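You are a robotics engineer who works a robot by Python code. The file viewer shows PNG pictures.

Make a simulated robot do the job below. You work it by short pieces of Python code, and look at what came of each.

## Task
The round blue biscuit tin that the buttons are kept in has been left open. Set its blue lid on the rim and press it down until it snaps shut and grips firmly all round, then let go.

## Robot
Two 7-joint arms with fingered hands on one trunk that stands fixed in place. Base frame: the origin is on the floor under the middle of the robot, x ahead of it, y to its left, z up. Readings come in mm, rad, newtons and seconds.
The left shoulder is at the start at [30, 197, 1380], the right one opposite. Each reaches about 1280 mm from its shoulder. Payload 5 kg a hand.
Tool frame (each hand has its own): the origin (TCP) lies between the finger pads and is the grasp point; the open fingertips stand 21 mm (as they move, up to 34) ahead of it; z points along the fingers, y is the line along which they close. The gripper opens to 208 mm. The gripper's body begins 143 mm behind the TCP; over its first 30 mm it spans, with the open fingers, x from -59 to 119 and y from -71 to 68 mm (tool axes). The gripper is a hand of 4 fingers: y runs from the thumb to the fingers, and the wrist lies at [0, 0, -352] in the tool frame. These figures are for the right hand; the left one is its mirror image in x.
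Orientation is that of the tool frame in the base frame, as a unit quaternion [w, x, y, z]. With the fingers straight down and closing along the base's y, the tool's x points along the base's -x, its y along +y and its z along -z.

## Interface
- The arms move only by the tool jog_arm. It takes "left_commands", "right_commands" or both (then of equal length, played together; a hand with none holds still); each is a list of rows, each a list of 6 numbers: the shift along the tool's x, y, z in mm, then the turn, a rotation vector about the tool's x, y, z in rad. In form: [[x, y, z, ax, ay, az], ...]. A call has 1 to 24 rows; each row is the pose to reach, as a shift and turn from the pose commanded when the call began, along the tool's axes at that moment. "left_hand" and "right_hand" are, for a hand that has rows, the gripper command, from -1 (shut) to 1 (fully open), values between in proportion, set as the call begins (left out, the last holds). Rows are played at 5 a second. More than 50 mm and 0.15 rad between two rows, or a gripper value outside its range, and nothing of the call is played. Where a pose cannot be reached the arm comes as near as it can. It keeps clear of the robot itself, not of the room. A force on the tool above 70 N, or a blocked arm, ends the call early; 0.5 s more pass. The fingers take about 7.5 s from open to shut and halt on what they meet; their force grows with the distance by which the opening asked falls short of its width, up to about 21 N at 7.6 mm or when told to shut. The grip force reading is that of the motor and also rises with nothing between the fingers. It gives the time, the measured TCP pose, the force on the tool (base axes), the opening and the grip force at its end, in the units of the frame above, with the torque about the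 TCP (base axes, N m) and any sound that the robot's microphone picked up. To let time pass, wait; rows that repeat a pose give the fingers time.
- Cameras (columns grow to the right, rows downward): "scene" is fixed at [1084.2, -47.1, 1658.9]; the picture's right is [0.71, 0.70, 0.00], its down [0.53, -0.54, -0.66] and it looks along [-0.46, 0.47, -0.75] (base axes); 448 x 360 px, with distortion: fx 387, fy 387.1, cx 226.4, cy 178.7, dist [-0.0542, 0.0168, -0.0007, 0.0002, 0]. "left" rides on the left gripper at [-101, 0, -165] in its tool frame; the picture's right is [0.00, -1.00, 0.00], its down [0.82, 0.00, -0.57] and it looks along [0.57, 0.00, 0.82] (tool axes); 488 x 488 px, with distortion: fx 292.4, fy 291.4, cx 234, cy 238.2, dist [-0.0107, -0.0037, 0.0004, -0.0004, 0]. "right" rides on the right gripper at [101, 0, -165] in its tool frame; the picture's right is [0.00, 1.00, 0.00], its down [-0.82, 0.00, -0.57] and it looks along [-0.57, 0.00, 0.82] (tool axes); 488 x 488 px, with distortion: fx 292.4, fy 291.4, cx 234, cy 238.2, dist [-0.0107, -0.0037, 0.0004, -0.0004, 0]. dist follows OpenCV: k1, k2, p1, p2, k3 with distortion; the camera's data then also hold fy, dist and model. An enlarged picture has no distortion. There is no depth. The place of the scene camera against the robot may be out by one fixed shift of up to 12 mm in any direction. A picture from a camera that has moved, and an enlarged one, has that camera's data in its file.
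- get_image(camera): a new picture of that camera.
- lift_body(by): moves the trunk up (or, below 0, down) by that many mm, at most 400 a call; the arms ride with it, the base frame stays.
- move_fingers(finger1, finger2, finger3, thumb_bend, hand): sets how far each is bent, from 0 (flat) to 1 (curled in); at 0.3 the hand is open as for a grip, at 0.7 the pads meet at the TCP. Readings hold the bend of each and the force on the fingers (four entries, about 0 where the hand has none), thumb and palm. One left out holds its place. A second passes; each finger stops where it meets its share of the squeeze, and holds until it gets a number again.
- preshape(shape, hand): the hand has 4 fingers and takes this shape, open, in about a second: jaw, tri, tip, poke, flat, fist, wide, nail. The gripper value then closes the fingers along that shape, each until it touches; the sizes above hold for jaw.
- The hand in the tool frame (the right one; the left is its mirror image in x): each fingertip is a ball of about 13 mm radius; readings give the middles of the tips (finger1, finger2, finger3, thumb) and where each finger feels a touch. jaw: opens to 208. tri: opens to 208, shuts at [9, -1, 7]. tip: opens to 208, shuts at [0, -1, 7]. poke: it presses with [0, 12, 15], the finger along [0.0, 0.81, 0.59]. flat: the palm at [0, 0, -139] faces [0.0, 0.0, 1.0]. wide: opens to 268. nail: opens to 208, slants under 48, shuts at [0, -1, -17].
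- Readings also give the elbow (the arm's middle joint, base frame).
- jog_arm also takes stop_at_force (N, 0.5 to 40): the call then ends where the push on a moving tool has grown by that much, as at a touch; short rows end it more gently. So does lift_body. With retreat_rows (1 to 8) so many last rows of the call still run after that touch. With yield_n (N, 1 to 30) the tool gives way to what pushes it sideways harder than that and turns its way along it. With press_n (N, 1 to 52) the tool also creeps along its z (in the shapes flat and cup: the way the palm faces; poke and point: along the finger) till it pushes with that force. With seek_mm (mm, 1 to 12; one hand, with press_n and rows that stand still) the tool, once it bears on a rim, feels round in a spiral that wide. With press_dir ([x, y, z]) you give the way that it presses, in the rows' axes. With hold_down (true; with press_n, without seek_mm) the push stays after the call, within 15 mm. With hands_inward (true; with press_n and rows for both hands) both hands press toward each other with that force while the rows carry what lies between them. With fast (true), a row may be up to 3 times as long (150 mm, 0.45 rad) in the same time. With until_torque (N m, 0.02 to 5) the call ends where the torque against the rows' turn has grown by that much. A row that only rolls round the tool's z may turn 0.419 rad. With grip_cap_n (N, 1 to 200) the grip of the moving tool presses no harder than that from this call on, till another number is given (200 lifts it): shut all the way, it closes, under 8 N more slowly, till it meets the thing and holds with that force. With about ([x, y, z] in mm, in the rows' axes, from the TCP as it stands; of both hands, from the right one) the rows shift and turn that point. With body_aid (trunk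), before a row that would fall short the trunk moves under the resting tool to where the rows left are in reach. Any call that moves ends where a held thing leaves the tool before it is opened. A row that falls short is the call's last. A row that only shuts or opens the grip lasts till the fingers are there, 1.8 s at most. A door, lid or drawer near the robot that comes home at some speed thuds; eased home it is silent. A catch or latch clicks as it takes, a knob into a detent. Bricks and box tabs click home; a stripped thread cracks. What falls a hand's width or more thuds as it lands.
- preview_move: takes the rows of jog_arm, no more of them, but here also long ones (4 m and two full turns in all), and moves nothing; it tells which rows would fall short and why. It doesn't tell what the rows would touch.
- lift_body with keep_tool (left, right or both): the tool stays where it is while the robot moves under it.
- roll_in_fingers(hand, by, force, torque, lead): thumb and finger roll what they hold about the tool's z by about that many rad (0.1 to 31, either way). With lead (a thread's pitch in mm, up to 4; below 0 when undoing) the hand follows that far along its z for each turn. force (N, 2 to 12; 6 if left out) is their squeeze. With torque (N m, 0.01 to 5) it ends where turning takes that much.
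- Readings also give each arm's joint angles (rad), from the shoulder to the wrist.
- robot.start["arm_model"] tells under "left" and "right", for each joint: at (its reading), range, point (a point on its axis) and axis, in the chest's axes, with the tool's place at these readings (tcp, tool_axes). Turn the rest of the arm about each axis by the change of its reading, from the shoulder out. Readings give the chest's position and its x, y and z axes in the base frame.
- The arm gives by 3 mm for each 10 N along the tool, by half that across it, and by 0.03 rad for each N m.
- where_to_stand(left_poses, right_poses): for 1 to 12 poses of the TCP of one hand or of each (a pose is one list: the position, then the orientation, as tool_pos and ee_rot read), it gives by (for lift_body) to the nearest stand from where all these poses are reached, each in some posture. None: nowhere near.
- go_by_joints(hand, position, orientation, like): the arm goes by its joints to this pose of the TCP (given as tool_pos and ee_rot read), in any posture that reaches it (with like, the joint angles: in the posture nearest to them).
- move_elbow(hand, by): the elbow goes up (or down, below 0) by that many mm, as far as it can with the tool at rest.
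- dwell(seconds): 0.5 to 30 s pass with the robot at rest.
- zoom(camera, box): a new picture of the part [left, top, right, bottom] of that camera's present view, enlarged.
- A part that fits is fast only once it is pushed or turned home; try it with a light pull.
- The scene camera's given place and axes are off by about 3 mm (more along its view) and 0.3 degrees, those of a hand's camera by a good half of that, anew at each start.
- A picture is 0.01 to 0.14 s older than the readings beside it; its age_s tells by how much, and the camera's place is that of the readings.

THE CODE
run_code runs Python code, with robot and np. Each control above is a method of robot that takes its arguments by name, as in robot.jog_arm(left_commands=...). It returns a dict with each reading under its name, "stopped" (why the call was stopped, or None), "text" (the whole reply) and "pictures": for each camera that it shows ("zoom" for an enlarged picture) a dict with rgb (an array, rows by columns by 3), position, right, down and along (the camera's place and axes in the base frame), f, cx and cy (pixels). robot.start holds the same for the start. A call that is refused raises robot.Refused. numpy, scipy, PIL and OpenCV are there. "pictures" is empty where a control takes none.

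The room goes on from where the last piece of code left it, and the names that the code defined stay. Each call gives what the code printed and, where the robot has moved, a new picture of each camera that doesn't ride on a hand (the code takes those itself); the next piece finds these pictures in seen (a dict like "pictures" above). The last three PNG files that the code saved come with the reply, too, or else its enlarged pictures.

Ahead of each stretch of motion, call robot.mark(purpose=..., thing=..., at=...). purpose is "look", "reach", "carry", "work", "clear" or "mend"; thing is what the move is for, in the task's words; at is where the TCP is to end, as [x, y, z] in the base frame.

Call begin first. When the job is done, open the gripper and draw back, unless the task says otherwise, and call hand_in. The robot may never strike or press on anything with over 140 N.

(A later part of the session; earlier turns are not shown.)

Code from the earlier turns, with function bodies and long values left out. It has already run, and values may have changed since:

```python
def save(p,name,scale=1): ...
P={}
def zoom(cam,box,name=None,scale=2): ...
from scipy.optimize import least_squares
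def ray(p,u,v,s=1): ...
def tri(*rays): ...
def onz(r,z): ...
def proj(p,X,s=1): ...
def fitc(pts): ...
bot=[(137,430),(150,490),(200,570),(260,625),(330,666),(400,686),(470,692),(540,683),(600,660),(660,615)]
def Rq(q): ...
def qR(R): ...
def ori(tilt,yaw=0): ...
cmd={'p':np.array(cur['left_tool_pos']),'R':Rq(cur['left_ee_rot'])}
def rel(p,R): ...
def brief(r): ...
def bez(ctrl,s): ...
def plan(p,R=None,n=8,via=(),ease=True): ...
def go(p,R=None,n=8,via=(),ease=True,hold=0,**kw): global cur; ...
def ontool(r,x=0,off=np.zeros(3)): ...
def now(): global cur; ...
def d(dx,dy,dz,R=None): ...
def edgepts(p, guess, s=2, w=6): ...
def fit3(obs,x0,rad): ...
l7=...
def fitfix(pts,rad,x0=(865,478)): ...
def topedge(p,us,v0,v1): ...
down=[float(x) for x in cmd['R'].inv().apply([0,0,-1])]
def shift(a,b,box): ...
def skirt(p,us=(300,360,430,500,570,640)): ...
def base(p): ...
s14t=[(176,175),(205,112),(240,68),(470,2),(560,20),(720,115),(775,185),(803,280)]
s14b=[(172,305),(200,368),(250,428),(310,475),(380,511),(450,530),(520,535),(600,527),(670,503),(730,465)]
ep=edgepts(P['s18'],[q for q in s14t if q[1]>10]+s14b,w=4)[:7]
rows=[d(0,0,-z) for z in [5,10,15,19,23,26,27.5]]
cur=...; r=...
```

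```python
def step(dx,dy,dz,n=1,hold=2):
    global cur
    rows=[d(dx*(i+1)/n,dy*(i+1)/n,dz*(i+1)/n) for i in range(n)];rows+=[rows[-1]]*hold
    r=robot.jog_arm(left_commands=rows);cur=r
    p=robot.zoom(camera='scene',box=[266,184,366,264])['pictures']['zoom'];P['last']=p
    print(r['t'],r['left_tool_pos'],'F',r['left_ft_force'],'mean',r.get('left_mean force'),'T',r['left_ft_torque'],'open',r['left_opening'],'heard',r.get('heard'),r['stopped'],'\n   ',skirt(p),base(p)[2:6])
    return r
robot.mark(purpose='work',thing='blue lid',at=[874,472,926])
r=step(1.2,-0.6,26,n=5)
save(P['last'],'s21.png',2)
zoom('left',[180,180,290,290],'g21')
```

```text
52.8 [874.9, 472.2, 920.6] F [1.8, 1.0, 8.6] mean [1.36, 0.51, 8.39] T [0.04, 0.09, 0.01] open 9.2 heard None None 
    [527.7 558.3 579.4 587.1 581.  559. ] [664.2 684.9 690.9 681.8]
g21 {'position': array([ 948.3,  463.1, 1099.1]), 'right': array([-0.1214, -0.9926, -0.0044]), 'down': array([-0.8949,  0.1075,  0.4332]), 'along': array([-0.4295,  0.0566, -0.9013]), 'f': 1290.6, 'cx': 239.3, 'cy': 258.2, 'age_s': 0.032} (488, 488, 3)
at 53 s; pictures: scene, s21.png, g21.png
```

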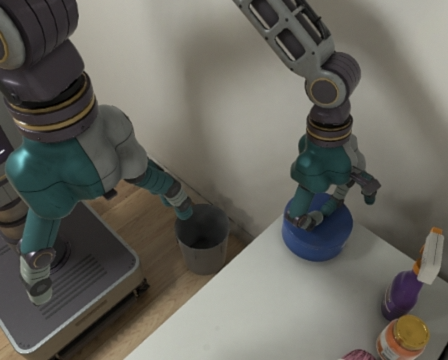

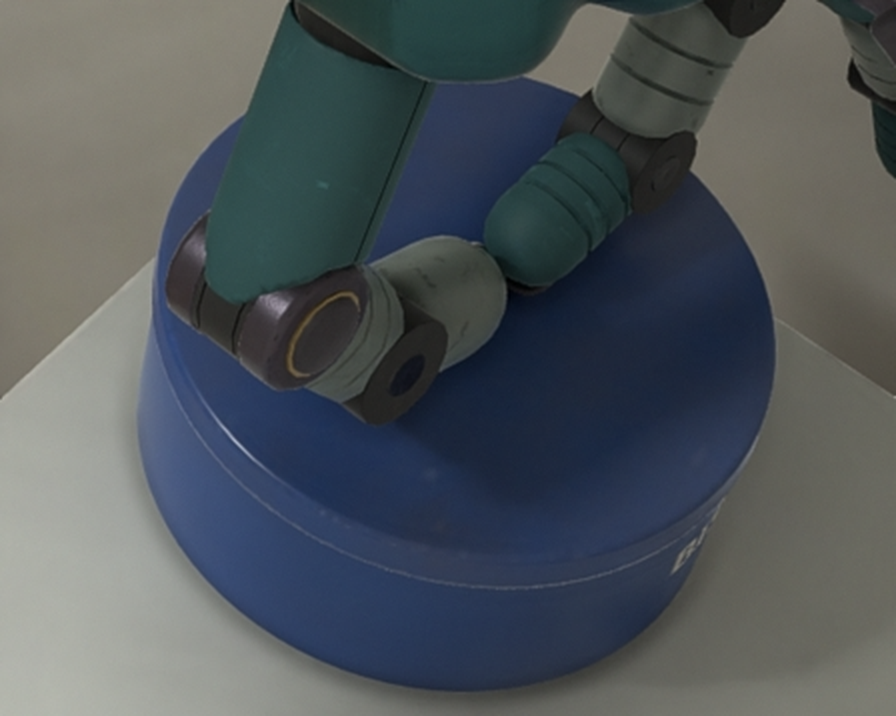

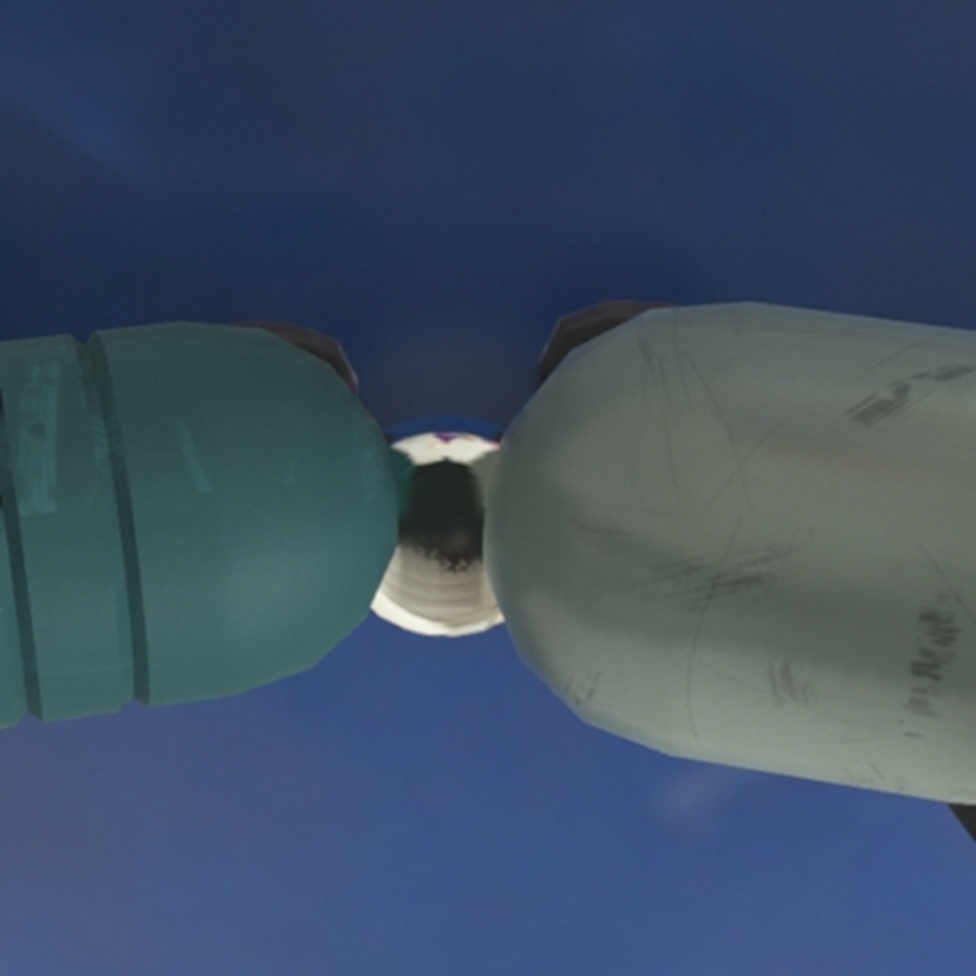

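```python
robot.mark(purpose='work',thing='blue lid',at=[875,472,925])
r=step(0.6,0,4.5,n=2)
for i in range(5):
    fz=r['left_mean force'][2]
    if 'heard' in r['text'] or fz<-1.0: break
    r=step(0,0,0.8 if fz<1 else 1.3)
save(P['last'],'s22.png',2)
zoom('left',[180,180,290,290],'g22')
```

```text
53.8 [875.0, 472.4, 921.8] F [0.6, 0.6, 1.9] mean [0.84, 0.57, 2.83] T [0.0, -0.02, 0.0] open 7.7 heard None None 
    [530.1 559.3 579.2 585.9 579.5 556.1] [664.9 684.9 690.  680.7]
54.5 [874.3, 470.5, 922.2] F [1.1, 1.2, 0.4] mean [0.07, 0.39, 0.23] T [-0.01, 0.0, -0.01] open 6.6 heard None None 
    [532.  560.3 579.8 585.7 578.9 554.2] [665.8 685.3 689.7 680.2]
55.2 [874.4, 470.5, 922.3] F [0.4, 1.0, 0.2] mean [0.45, 0.24, 0.34] T [-0.02, 0.01, 0.04] open 6.9 heard None None 
    [532.2 560.5 579.9 585.8 578.8 554.1] [665.9 685.4 689.7 680.3]
55.9 [875.5, 471.1, 923.8] F [-0.1, -1.3, 1.4] mean [0.79, 0.42, -0.13] T [0.0, -0.01, 0.01] open 6.4 heard None None 
    [532.  560.4 579.9 585.7 578.9 554.1] [666.  685.3 690.  680.5]
code33:13: RuntimeWarning: invalid value encountered in scalar divide
  w=np.clip(c[k-2:k+3]-max(c[k-2],c[k+2]),0,None);out.append(2*(v//2-9+k+(w@np.arange(-2,3))/w.sum()))
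57.4 [875.4, 470.4, 926.8] F [0.0, 0.1, -1.0] mean [-0.05, 0.26, -0.76] T [0.01, -0.02, 0.01] open 6.1 heard pop None 
    [530.1 558.8 577.5 583.6 576.    nan] [666.7 686.  690.4 680.1]
g22 {'position': array([ 947.5,  460.1, 1103.7]), 'right': array([-0.1208, -0.9926, -0.0025]), 'down': array([-0.8934,  0.1076,  0.4361]), 'along': array([-0.4326,  0.0548, -0.8999]), 'f': 1290.6, 'cx': 239.3, 'cy': 258.2, 'age_s': 0.04} (488, 488, 3)
at 57 s; pictures: scene, s22.png, g22.png
```

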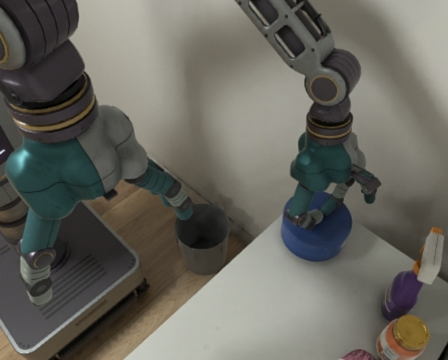

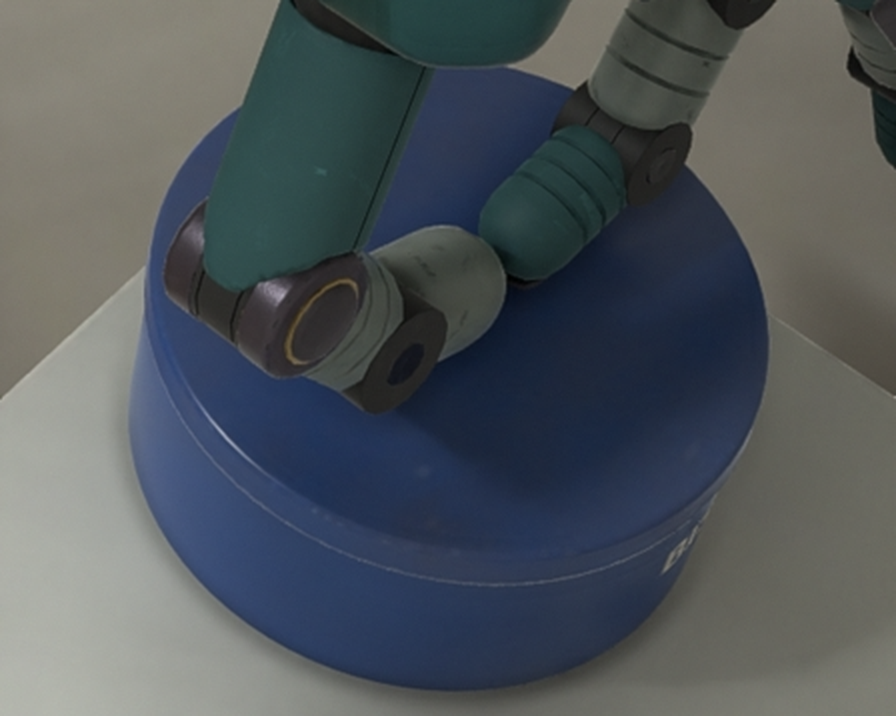

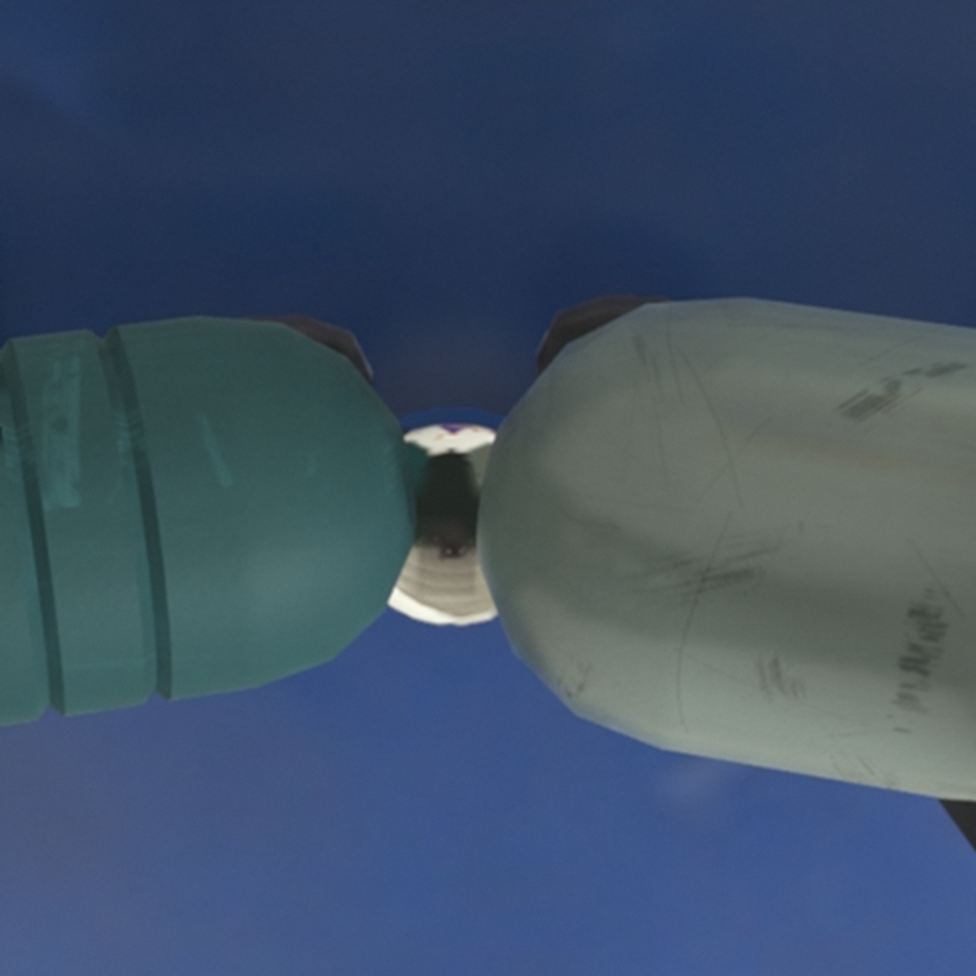

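```python
print(cur['left_touch'],cur['left_finger forces'],cur['left_fingertips'])
print('tin base',fitc([onz(ray(P['last'],*q,2),849) for q in edgepts(P['last'],list(np.array(bot)-[5,0])+[(450,100)]*3,w=5)[:10]]))
P['l22']=robot.get_image(camera='left')['pictures']['left'];save(P['l22'],'l22.png',2)
print('left lid',fit3([(ray(P['l22'],*q,2),0) for q in edgepts(P['l22'],np.array(l7)+[0,12],w=6)],[866,478,920],80.3))
zoom('scene',[305,200,335,224],'s22b')
```

```text
[None, [5.8, 5.9, -7.1], None, [4.6, -6.4, -8.4]] [0.0, 3.6, 0.0, 0.0, 3.1, 0.0] [[-37.4, 131.7, 2.0], [0.7, 16.1, -16.7], [37.0, 132.4, 2.7], [0.3, -16.3, -19.1]]
tin base (array([865.1, 479.8,  79.1]), 0.06)
left lid (array([865.9, 472.8, 920.9]), array([ 0.3, -0.2]), 0.14)
s22b {'position': array([1084.2,  -47.1, 1658.9]), 'right': array([0.7126, 0.7015, 0.    ]), 'down': array([ 0.5278, -0.5362, -0.6587]), 'along': array([-0.4621,  0.4694, -0.7524]), 'f': 5719.0, 'cx': -1164.9, 'cy': -315.5, 'age_s': 0.073} (358, 448, 3)
at 57 s; pictures: l22.png, s22b.png
```

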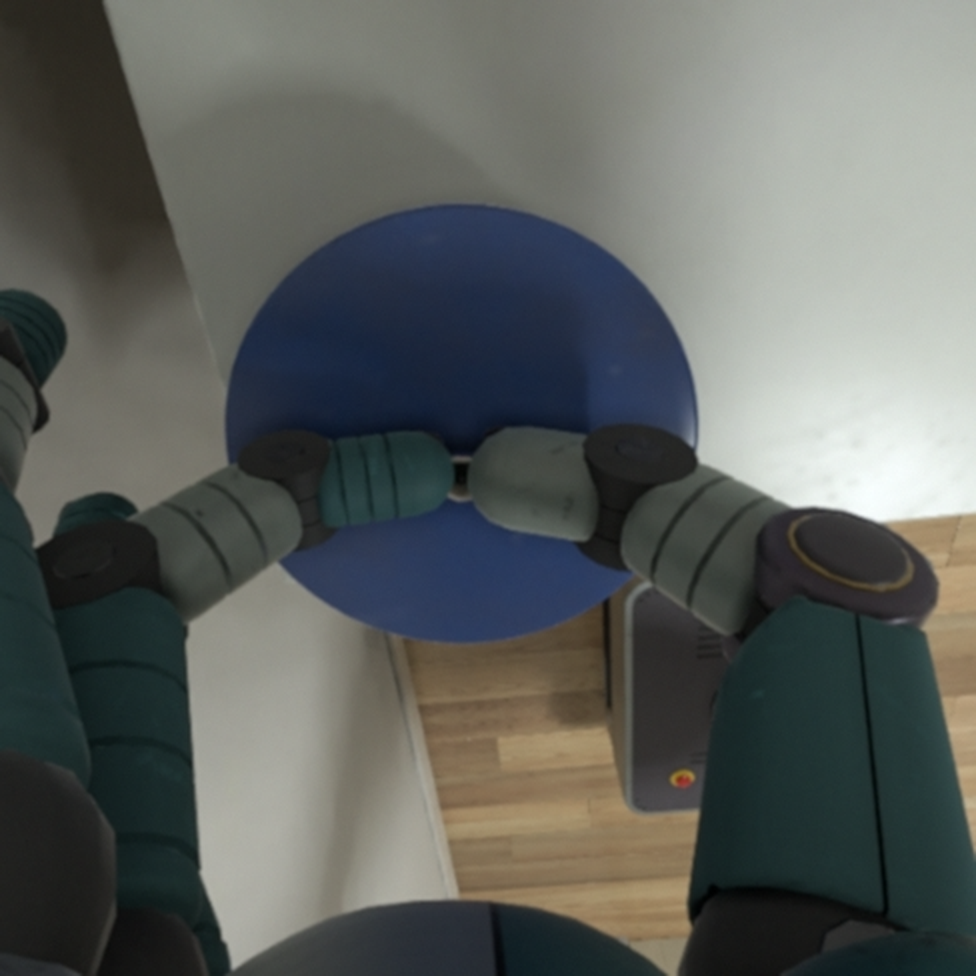

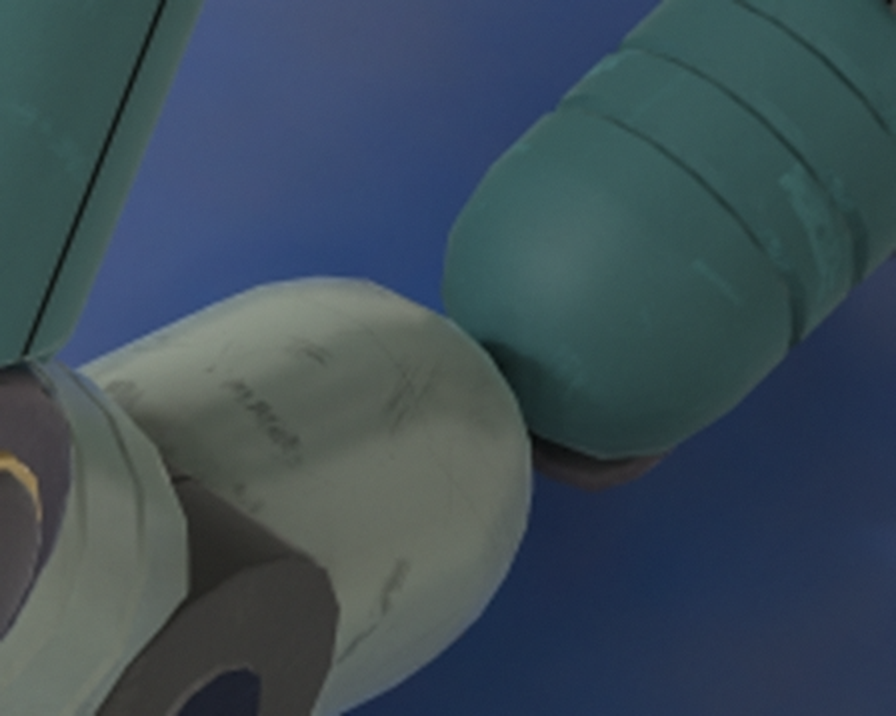

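```python
robot.mark(purpose='mend',thing='blue lid',at=[871,471,924])
r=robot.jog_arm(left_commands=[d(0,0,-0.5),d(0,0,-0.5),d(-2,0.2,-1),d(-3.7,0.4,-1)],left_hand=-0.83);cur=r
print(r['left_tool_pos'],r['left_opening'],r['left_ft_force'],r.get('heard'),r['stopped'])
zoom('left',[180,180,290,290],'g23')
r=robot.jog_arm(left_commands=[[0,0,0,0,0,0]],left_hand=-1,grip_cap_n=5);cur=r;brief(r);print(r['left_touch'])
zoom('left',[180,180,290,290],'g24')
zoom('scene',[266,184,366,264],'s24');print(skirt(P['s24']),base(P['s24']))
```

```text
[871.7, 473.3, 925.7] 17.0 [-0.4, -0.2, -0.6] snap None
g23 {'position': array([ 944.2,  462.1, 1104.2]), 'right': array([-0.1221, -0.9925, -0.0021]), 'down': array([-0.8952,  0.1092,  0.4321]), 'along': array([-0.4287,  0.0547, -0.9019]), 'f': 1290.6, 'cx': 239.3, 'cy': 258.2, 'age_s': 0.019} (488, 488, 3)
stopped None
t 60.9
left_tool_pos [871.7, 473.2, 925.8]
left_ee_rot [0.079, 0.062, 0.995, -0.002]
left_ft_force [0.4, 0.2, 0.1]
left_ft_torque [-0.03, 0.04, 0.01]
left_opening 6.4
left_gripper_force 5.2
left_finger forces [0.1, 3.1, 0.0, 0.0, 3.1, 0.1]
left_fingertips [[-36.7, 148.3, -5.6], [0.0, 14.3, -15.8], [36.6, 146.4, -5.1], [0.3, -18.8, -19.2]]
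left_joint angles [0.309, 1.056, -0.11, 1.075, -0.229, 0.752, 1.211]
left_elbow [446.0, 393.6, 1517.9]
chest position [6.1, 2.1, 1378.3]
>> left joints allow a turn about the tool's z of: [4.538, -2.269]
[None, [1.8, 5.7, -9.7], None, [2.4, -8.3, -11.2]]
g24 {'position': array([ 944.3,  462.1, 1104.3]), 'right': array([-0.1222, -0.9925, -0.0011]), 'down': array([-0.895 ,  0.1097,  0.4324]), 'along': array([-0.4291,  0.0539, -0.9017]), 'f': 1290.6, 'cx': 239.3, 'cy': 258.2, 'age_s': 0.034} (488, 488, 3)
s24 {'position': array([1084.2,  -47.1, 1658.9]), 'right': array([0.7126, 0.7015, 0.    ]), 'down': array([ 0.5278, -0.5362, -0.6587]), 'along': array([-0.4621,  0.4694, -0.7524]), 'f': 1711.4, 'cx': -175.5, 'cy': -23.1, 'age_s': 0.1} (358, 448, 3)
[530.2 558.8 577.7 583.7 576.2 559.7] [572.3 628.8 667.8 686.7 691.  680.2 656.8]
at 61 s; pictures: scene, g23.png, g24.png, s24.png
```

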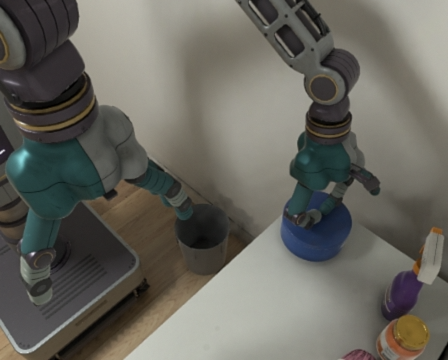

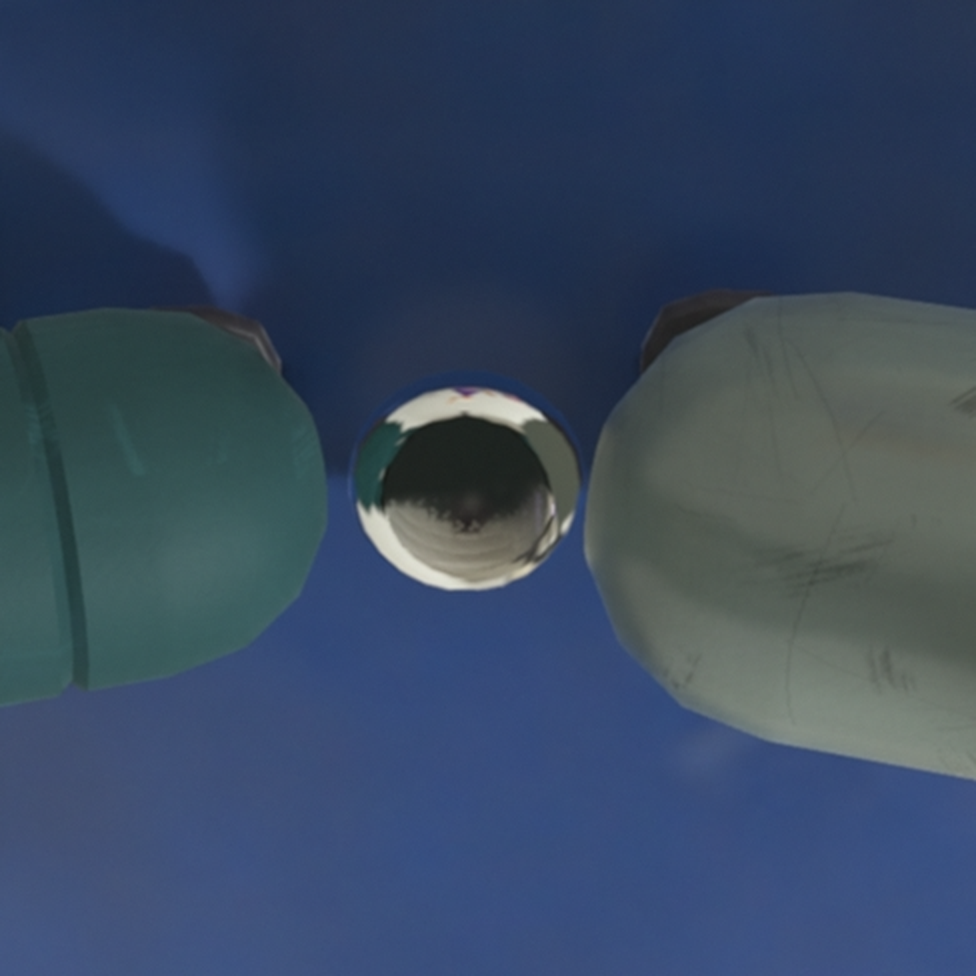

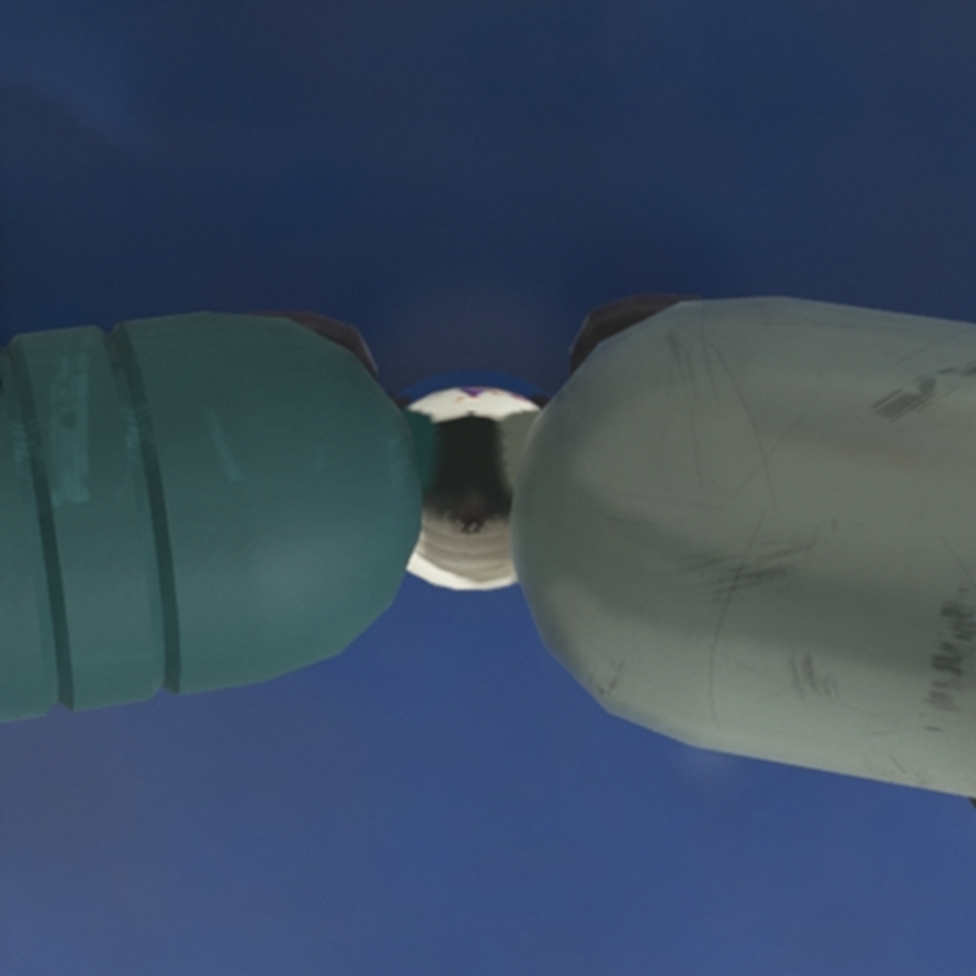

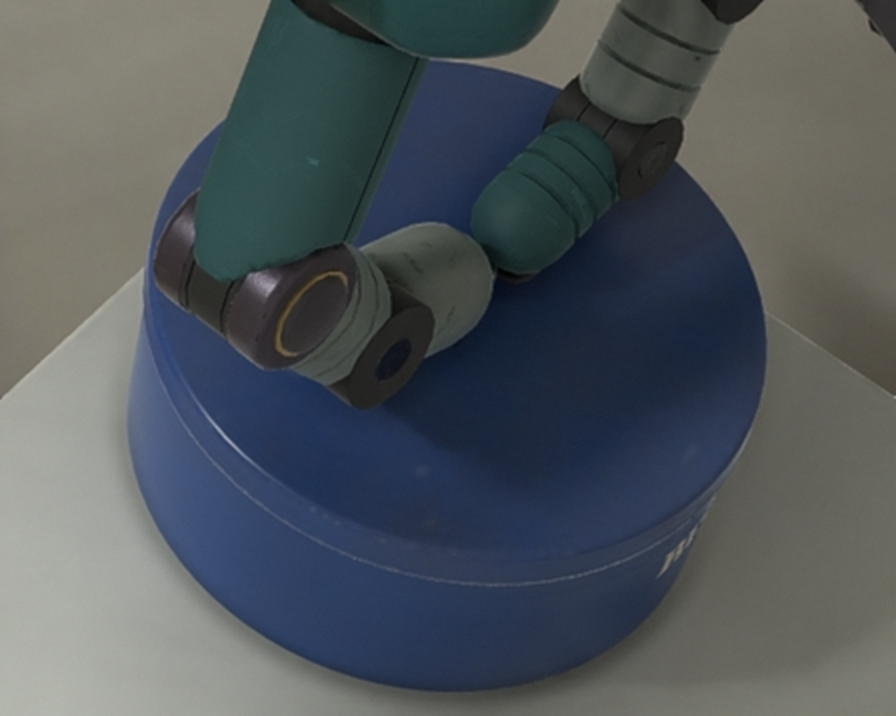

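```python
from scipy.ndimage import map_coordinates
def depth(p):
    c=np.array([866.,480.5])
    th=np.radians(np.linspace(-135,-25,23))
    for it in range(2):
        g=proj(p,np.c_[c[0]+79.1*np.cos(th),c[1]+79.1*np.sin(th),0*th+849],2)
        e=edgepts(p,list(g)+[(450,100)]*8,w=5)[:len(g)]
        c=np.array(least_squares(lambda q:np.linalg.norm(np.array([onz(ray(p,*k,2),849)[:2] for k in e])-q,axis=1)-79.1,c).x)
    G=p['rgb'].astype(float).sum(2);out=[]
    zs=np.arange(898,912,0.1)
    for a0,a1 in [(-125,-105),(-105,-85),(-85,-65),(-65,-45),(-45,-30)]:
        t=np.radians(np.linspace(a0,a1,40));v=[]
        for z in zs:
            uv=proj(p,np.c_[c[0]+81*np.cos(t),c[1]+81*np.sin(t),0*t+z])
            v.append(map_coordinates(G,[uv[:,1],uv[:,0]],order=1).mean())
        v=np.array(v);k=20;s=v[k:-k]-(v[:-2*k]+v[2*k:])/2
        out.append(round(float(zs[k+np.argmax(s)]),1))
    return c.round(2),out
P['s22']=P['last']
for n in ['s9','s10','s11','s12','s13','s15','s16','s17','s19','s20','s22','s24']:
    print(n,depth(P[n]))
```

```text
s9 (array([866.88, 480.9 ]), [905.3, 905.6, 905.5, 905.5, 905.4])
s10 (array([867.09, 480.84]), [904.8, 905.0, 904.9, 904.9, 904.7])
s11 (array([867.19, 480.87]), [904.9, 905.0, 904.9, 904.8, 904.7])
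s12 (array([867.25, 480.94]), [904.9, 905.0, 904.9, 904.9, 904.7])
s13 (array([866.83, 481.13]), [907.1, 906.9, 906.6, 906.5, 906.4])
s15 (array([866.83, 481.13]), [906.3, 906.5, 906.7, 907.1, 907.2])
s16 (array([866.87, 481.14]), [904.9, 905.0, 904.9, 904.7, 904.6])
s17 (array([866.16, 481.52]), [907.4, 907.0, 906.5, 906.2, 906.1])
s19 (array([866.58, 481.35]), [905.0, 905.6, 905.8, 906.0, 906.0])
s20 (array([866.77, 481.31]), [904.9, 905.0, 905.0, 904.9, 904.7])
s22 (array([865.01, 479.81]), [906.4, 906.3, 906.2, 906.1, 906.1])
s24 (array([864.89, 479.34]), [906.9, 907.0, 906.7, 906.6, 906.4])
at 61 s; pictures: none, as the robot has not moved
```

```python
def step(dx,dy,dz,n=1,hold=2,**kw):
    global cur
    rows=[d(dx*(i+1)/n,dy*(i+1)/n,dz*(i+1)/n) for i in range(n)];rows+=[rows[-1]]*hold
    r=robot.jog_arm(left_commands=rows,**kw);cur=r
    p=robot.zoom(camera='scene',box=[266,184,366,264])['pictures']['zoom'];P['last']=p
    r['depth']=depth(p)
    print(r['t'],r['left_tool_pos'],'mean',r.get('left_mean force',r['left_ft_force']),'open',r['left_opening'],'heard',r.get('heard'),r['stopped'],r['depth'])
    return r
robot.mark(purpose='work',thing='blue lid',at=[872,473,921])
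for dz in [1.5,1.5,2,2.5,3,4]:
    r=step(0,0,-dz)
    if r['depth'][1][2]<905.2: break
save(P['last'],'s25.png',2)
```

```text
61.7 [870.8, 471.4, 924.9] mean [1.11, 0.7, 2.36] open 6.3 heard None None (array([864.28, 478.65]), [906.9, 906.9, 906.7, 906.6, 906.5])
62.4 [871.1, 471.4, 924.4] mean [-1.04, 0.12, 5.81] open 6.6 heard None None (array([864.27, 478.66]), [906.9, 906.9, 906.7, 906.5, 906.4])
63.2 [871.9, 471.6, 923.1] mean [0.18, -0.67, 8.21] open 7.2 heard None None (array([864.29, 478.65]), [906.9, 906.9, 906.7, 906.6, 906.4])
63.9 [871.1, 471.9, 924.4] mean [-0.43, -1.43, 13.45] open 8.6 heard None None (array([864.32, 478.66]), [906.9, 906.9, 906.7, 906.6, 906.5])
64.6 [871.9, 471.1, 921.0] mean [-1.07, -0.76, 17.4] open 9.3 heard None None (array([864.32, 478.66]), [906.9, 906.9, 906.8, 906.6, 906.5])
65.3 [871.5, 470.9, 921.3] mean [-2.76, -0.7, 23.8] open 10.9 heard None None (array([864.36, 478.68]), [906.9, 906.9, 906.7, 906.6, 906.5])
at 65 s; pictures: scene, s25.png
```

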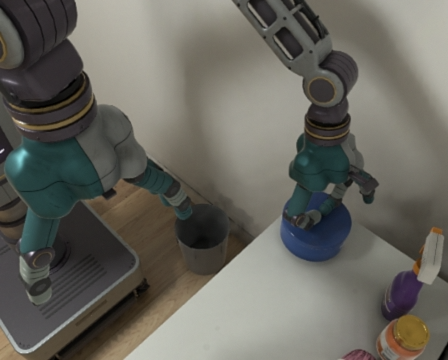

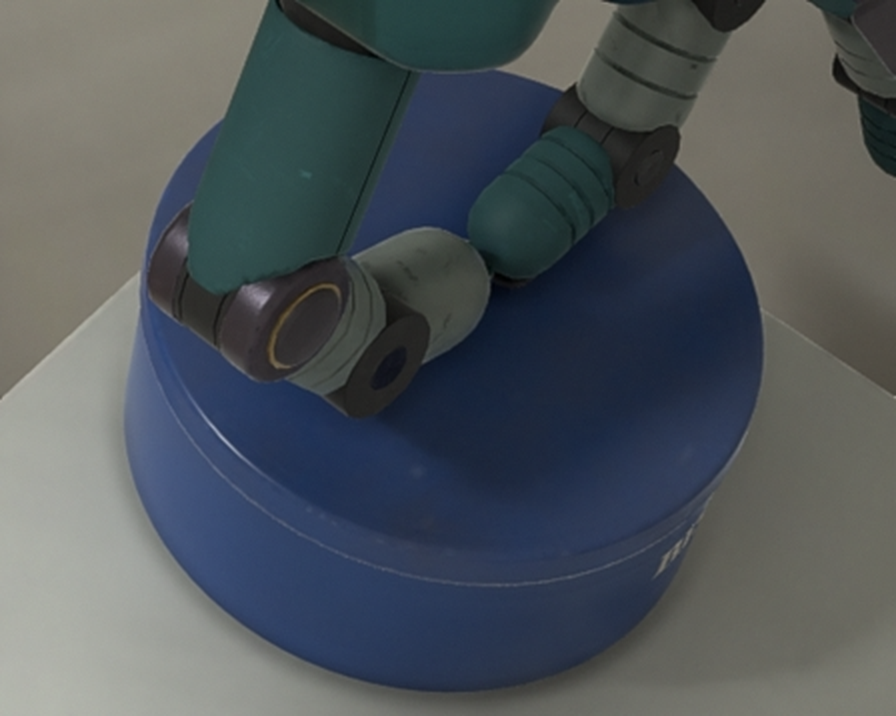

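```python
robot.mark(purpose='work',thing='blue lid',at=[872,471,918])
for dz in [4,5]:
    r=step(0,0,-dz)
    if r['depth'][1][2]<905.2: break
save(P['last'],'s26.png',2)
zoom('left',[180,180,290,290],'g26')
```

```text
66.0 [872.3, 471.6, 919.9] mean [-3.73, -1.05, 29.38] open 12.2 heard None None (array([864.37, 478.69]), [906.9, 906.9, 906.7, 906.5, 906.4])
66.7 [873.0, 471.1, 919.4] mean [-4.12, -2.55, 35.94] open 13.8 heard None None (array([864.44, 478.7 ]), [906.9, 906.9, 906.7, 906.6, 906.5])
g26 {'position': array([ 944. ,  461.7, 1097.7]), 'right': array([-0.1206, -0.9927, -0.0042]), 'down': array([-0.8963,  0.107 ,  0.4303]), 'along': array([-0.4267,  0.0556, -0.9027]), 'f': 1290.6, 'cx': 239.3, 'cy': 258.2, 'age_s': 0.039} (488, 488, 3)
at 67 s; pictures: scene, s26.png, g26.png
```

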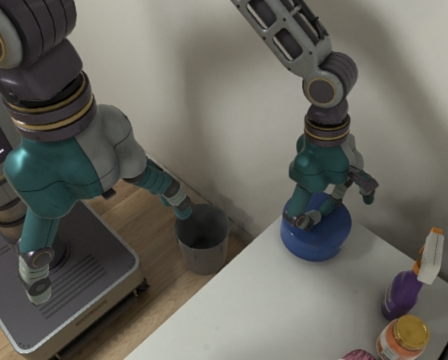

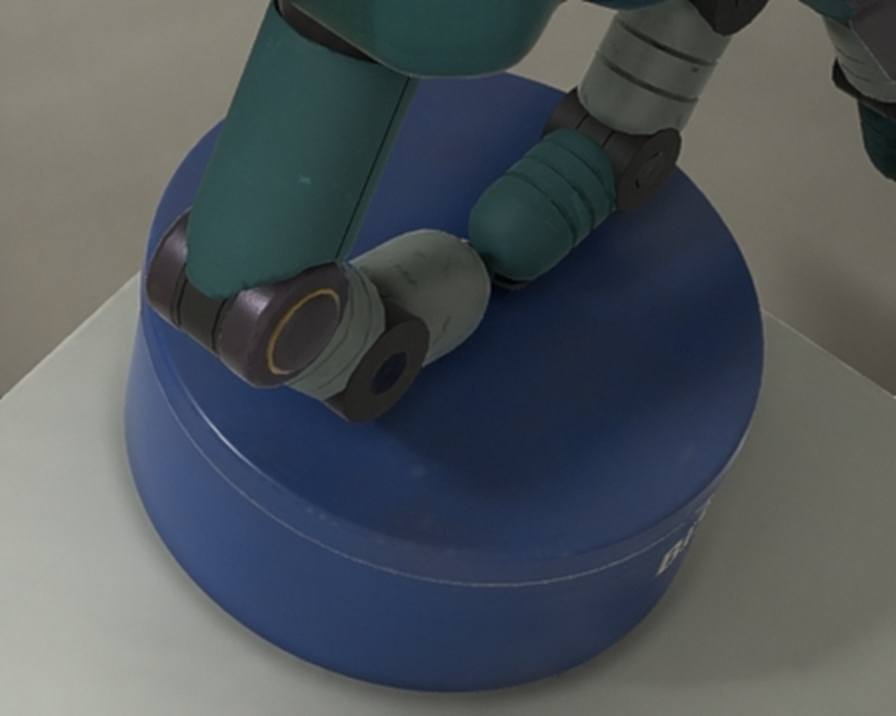

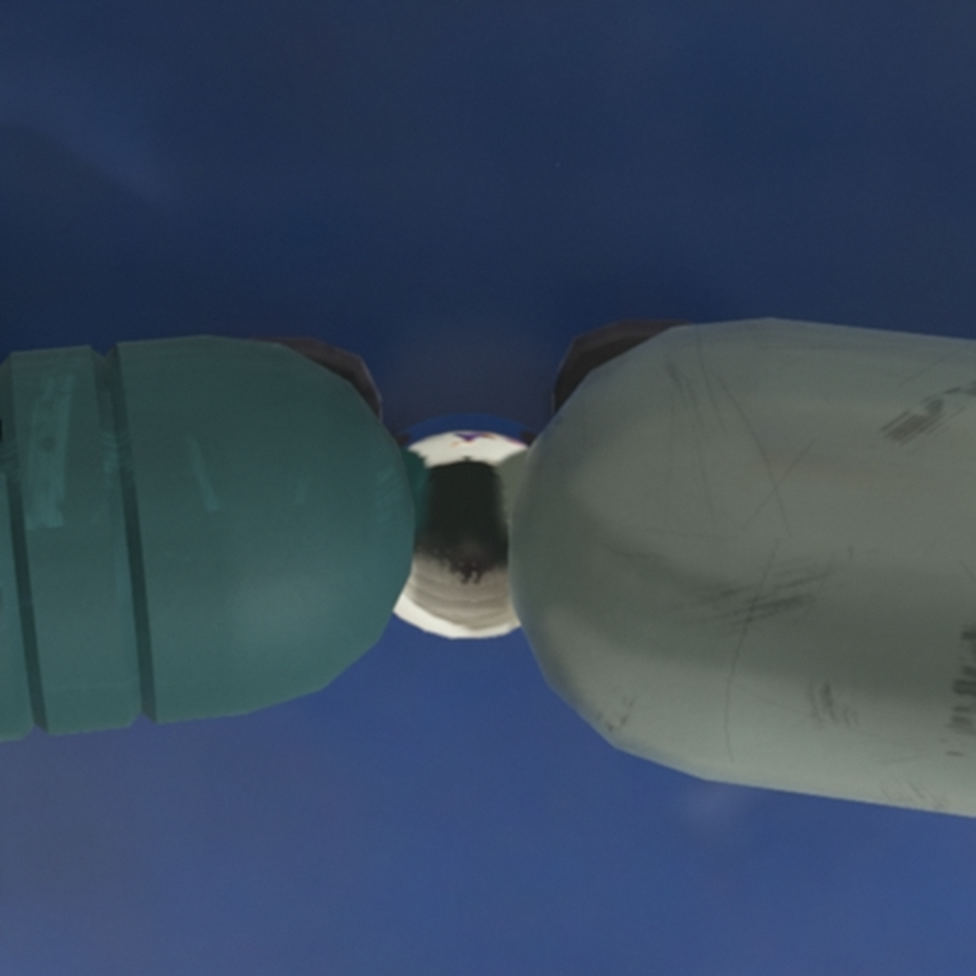

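```python
robot.mark(purpose='work',thing='blue lid',at=[872,471,916])
for dx,dy,dz in [(-2.0,-0.8,7),(-0.8,-0.3,5),(-0.8,-0.3,4.5)]:
    r=step(dx,dy,-dz,n=2,hold=3)
    print(r['left_finger forces'],r['left_touch'])
    if r['depth'][1][2]<905.5 or r['stopped'] or r.get('heard') or r['left_ft_force'][2]>59: break
save(P['last'],'s27.png',2)
zoom('left',[180,180,290,290],'g27')
```

```text
67.8 [872.7, 471.4, 918.2] mean [-2.38, -0.99, 45.32] open 15.9 heard None None (array([864.47, 478.72]), [906.9, 906.8, 906.7, 906.6, 906.4])
[0.0, 25.3, 0.1, 0.0, 27.7, 0.0] [None, [2.2, 7.1, -15.6], None, [2.5, -8.3, -16.0]]
68.9 [872.8, 471.0, 917.3] mean [-3.26, 0.25, 52.9] open 17.4 heard None None (array([864.54, 478.71]), [906.9, 906.8, 906.7, 906.6, 906.5])
[0.0, 29.5, 0.0, 0.0, 30.2, 0.1] [None, [3.4, 8.0, -15.3], None, [3.2, -7.8, -16.3]]
70.0 [872.7, 470.6, 917.0] mean [-0.63, -0.33, 58.25] open 18.7 heard None None (array([864.56, 478.71]), [906.9, 906.8, 906.7, 906.6, 906.5])
[0.0, 32.2, 0.0, 0.0, 33.5, 0.0] [None, [2.9, 8.1, -15.9], None, [3.3, -7.4, -17.5]]
g27 {'position': array([ 943.4,  460.6, 1095.7]), 'right': array([-0.12  , -0.9928, -0.0092]), 'down': array([-0.8985,  0.1046,  0.4264]), 'along': array([-0.4223,  0.0594, -0.9045]), 'f': 1290.6, 'cx': 239.3, 'cy': 258.2, 'age_s': 0.033} (488, 488, 3)
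at 70 s; pictures: scene, s27.png, g27.png
```

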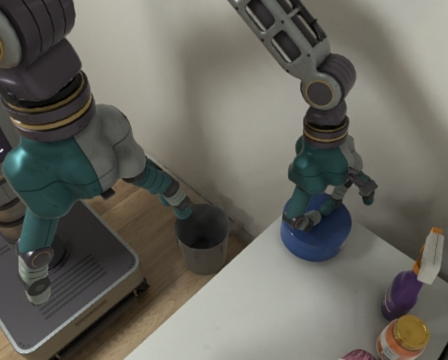

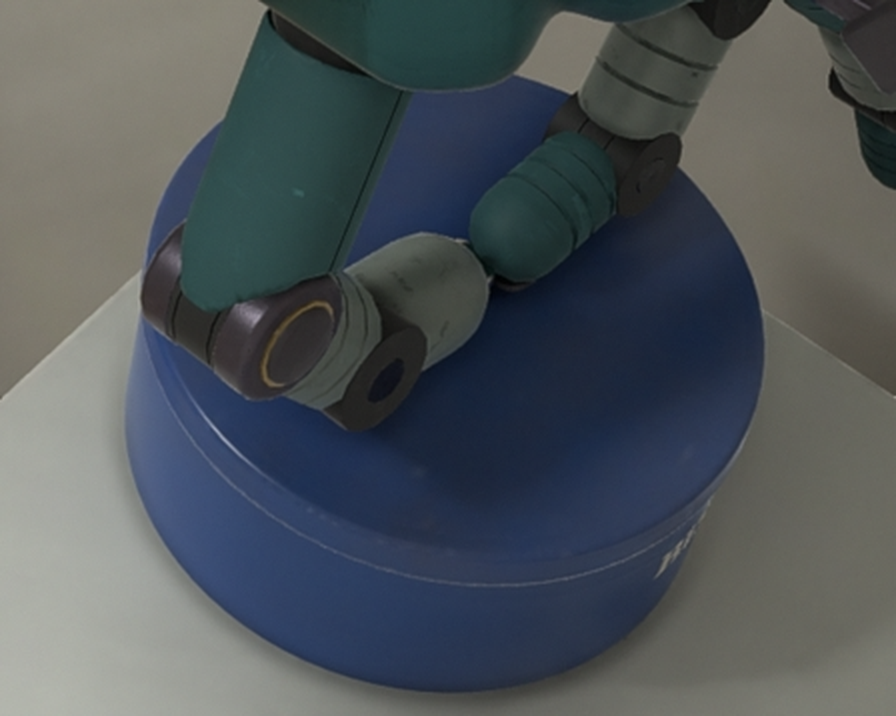

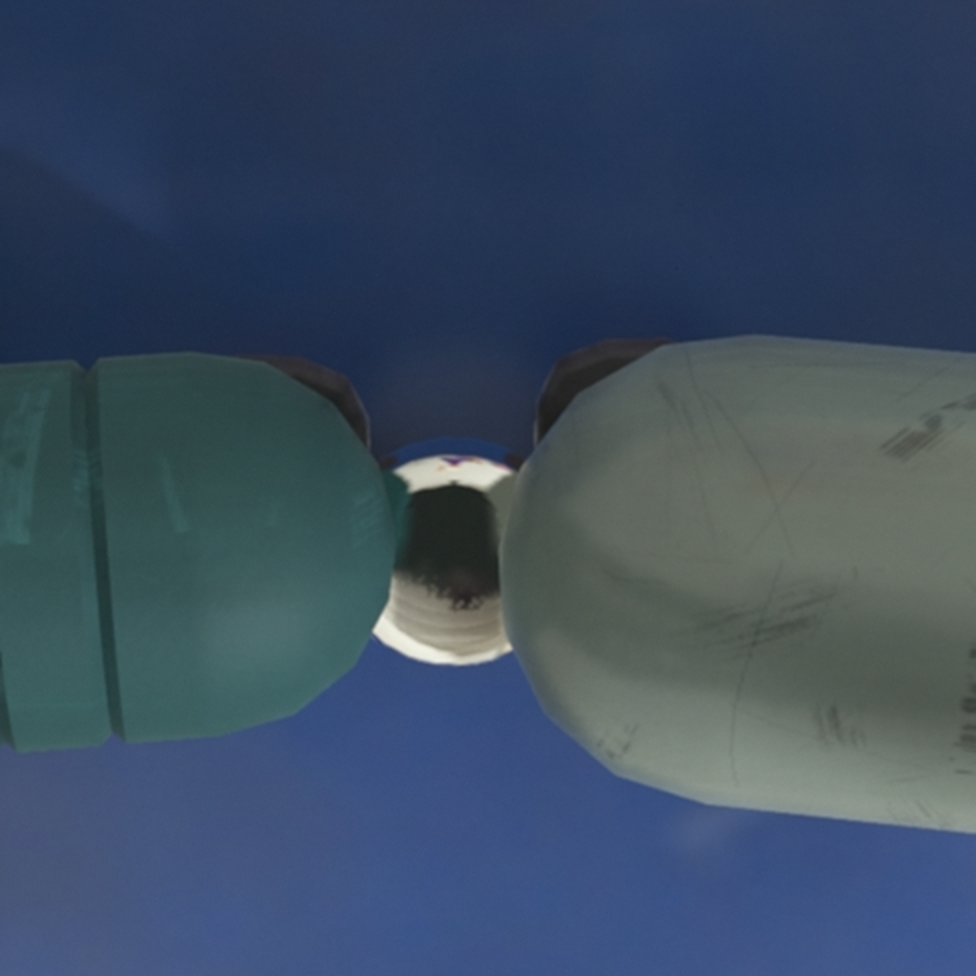

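```python
robot.mark(purpose='work',thing='blue lid',at=[872,472,927])
r=step(3.9,1.4,37.5,n=7)
for i in range(7):
    fz=r['left_mean force'][2]
    if r.get('heard') or r['stopped'] or fz<-1.6: break
    r=step(0,0,1.0 if fz<1.5 else 1.6)
save(P['last'],'s28.png',2)
zoom('left',[180,180,290,290],'g28')
```

```text
71.9 [871.6, 471.8, 924.1] mean [0.33, -0.43, 3.75] open 7.0 heard None None (array([864.54, 478.78]), [906.9, 906.9, 906.7, 906.6, 906.4])
72.6 [871.5, 471.6, 924.6] mean [0.06, 0.56, 1.48] open 6.6 heard None None (array([864.52, 478.77]), [906.9, 906.9, 906.7, 906.6, 906.4])
73.5 [872.4, 470.9, 924.4] mean [-0.47, -0.21, 1.3] open 6.5 heard None None (array([864.57, 478.75]), [906.9, 906.9, 906.7, 906.7, 906.5])
74.2 [871.4, 471.9, 925.5] mean [0.59, -0.09, 0.22] open 5.8 heard None None (array([864.15, 478.95]), [906.8, 906.8, 906.7, 906.7, 906.5])
74.9 [871.1, 471.6, 925.9] mean [0.56, 0.26, 0.18] open 5.6 heard None None (array([863.86, 478.77]), [906.8, 906.9, 906.7, 906.7, 906.5])
75.6 [871.2, 471.2, 927.6] mean [-0.42, -0.64, -0.6] open 5.5 heard pop None (array([863.95, 478.87]), [908.2, 908.2, 907.9, 907.7, 907.6])
g28 {'position': array([ 944.2,  462.1, 1106.9]), 'right': array([-0.1218, -0.9925, -0.0017]), 'down': array([-0.8947,  0.109 ,  0.4332]), 'along': array([-0.4299,  0.0542, -0.9013]), 'f': 1290.6, 'cx': 239.3, 'cy': 258.2, 'age_s': 0.023} (488, 488, 3)
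at 76 s; pictures: scene, s28.png, g28.png
```

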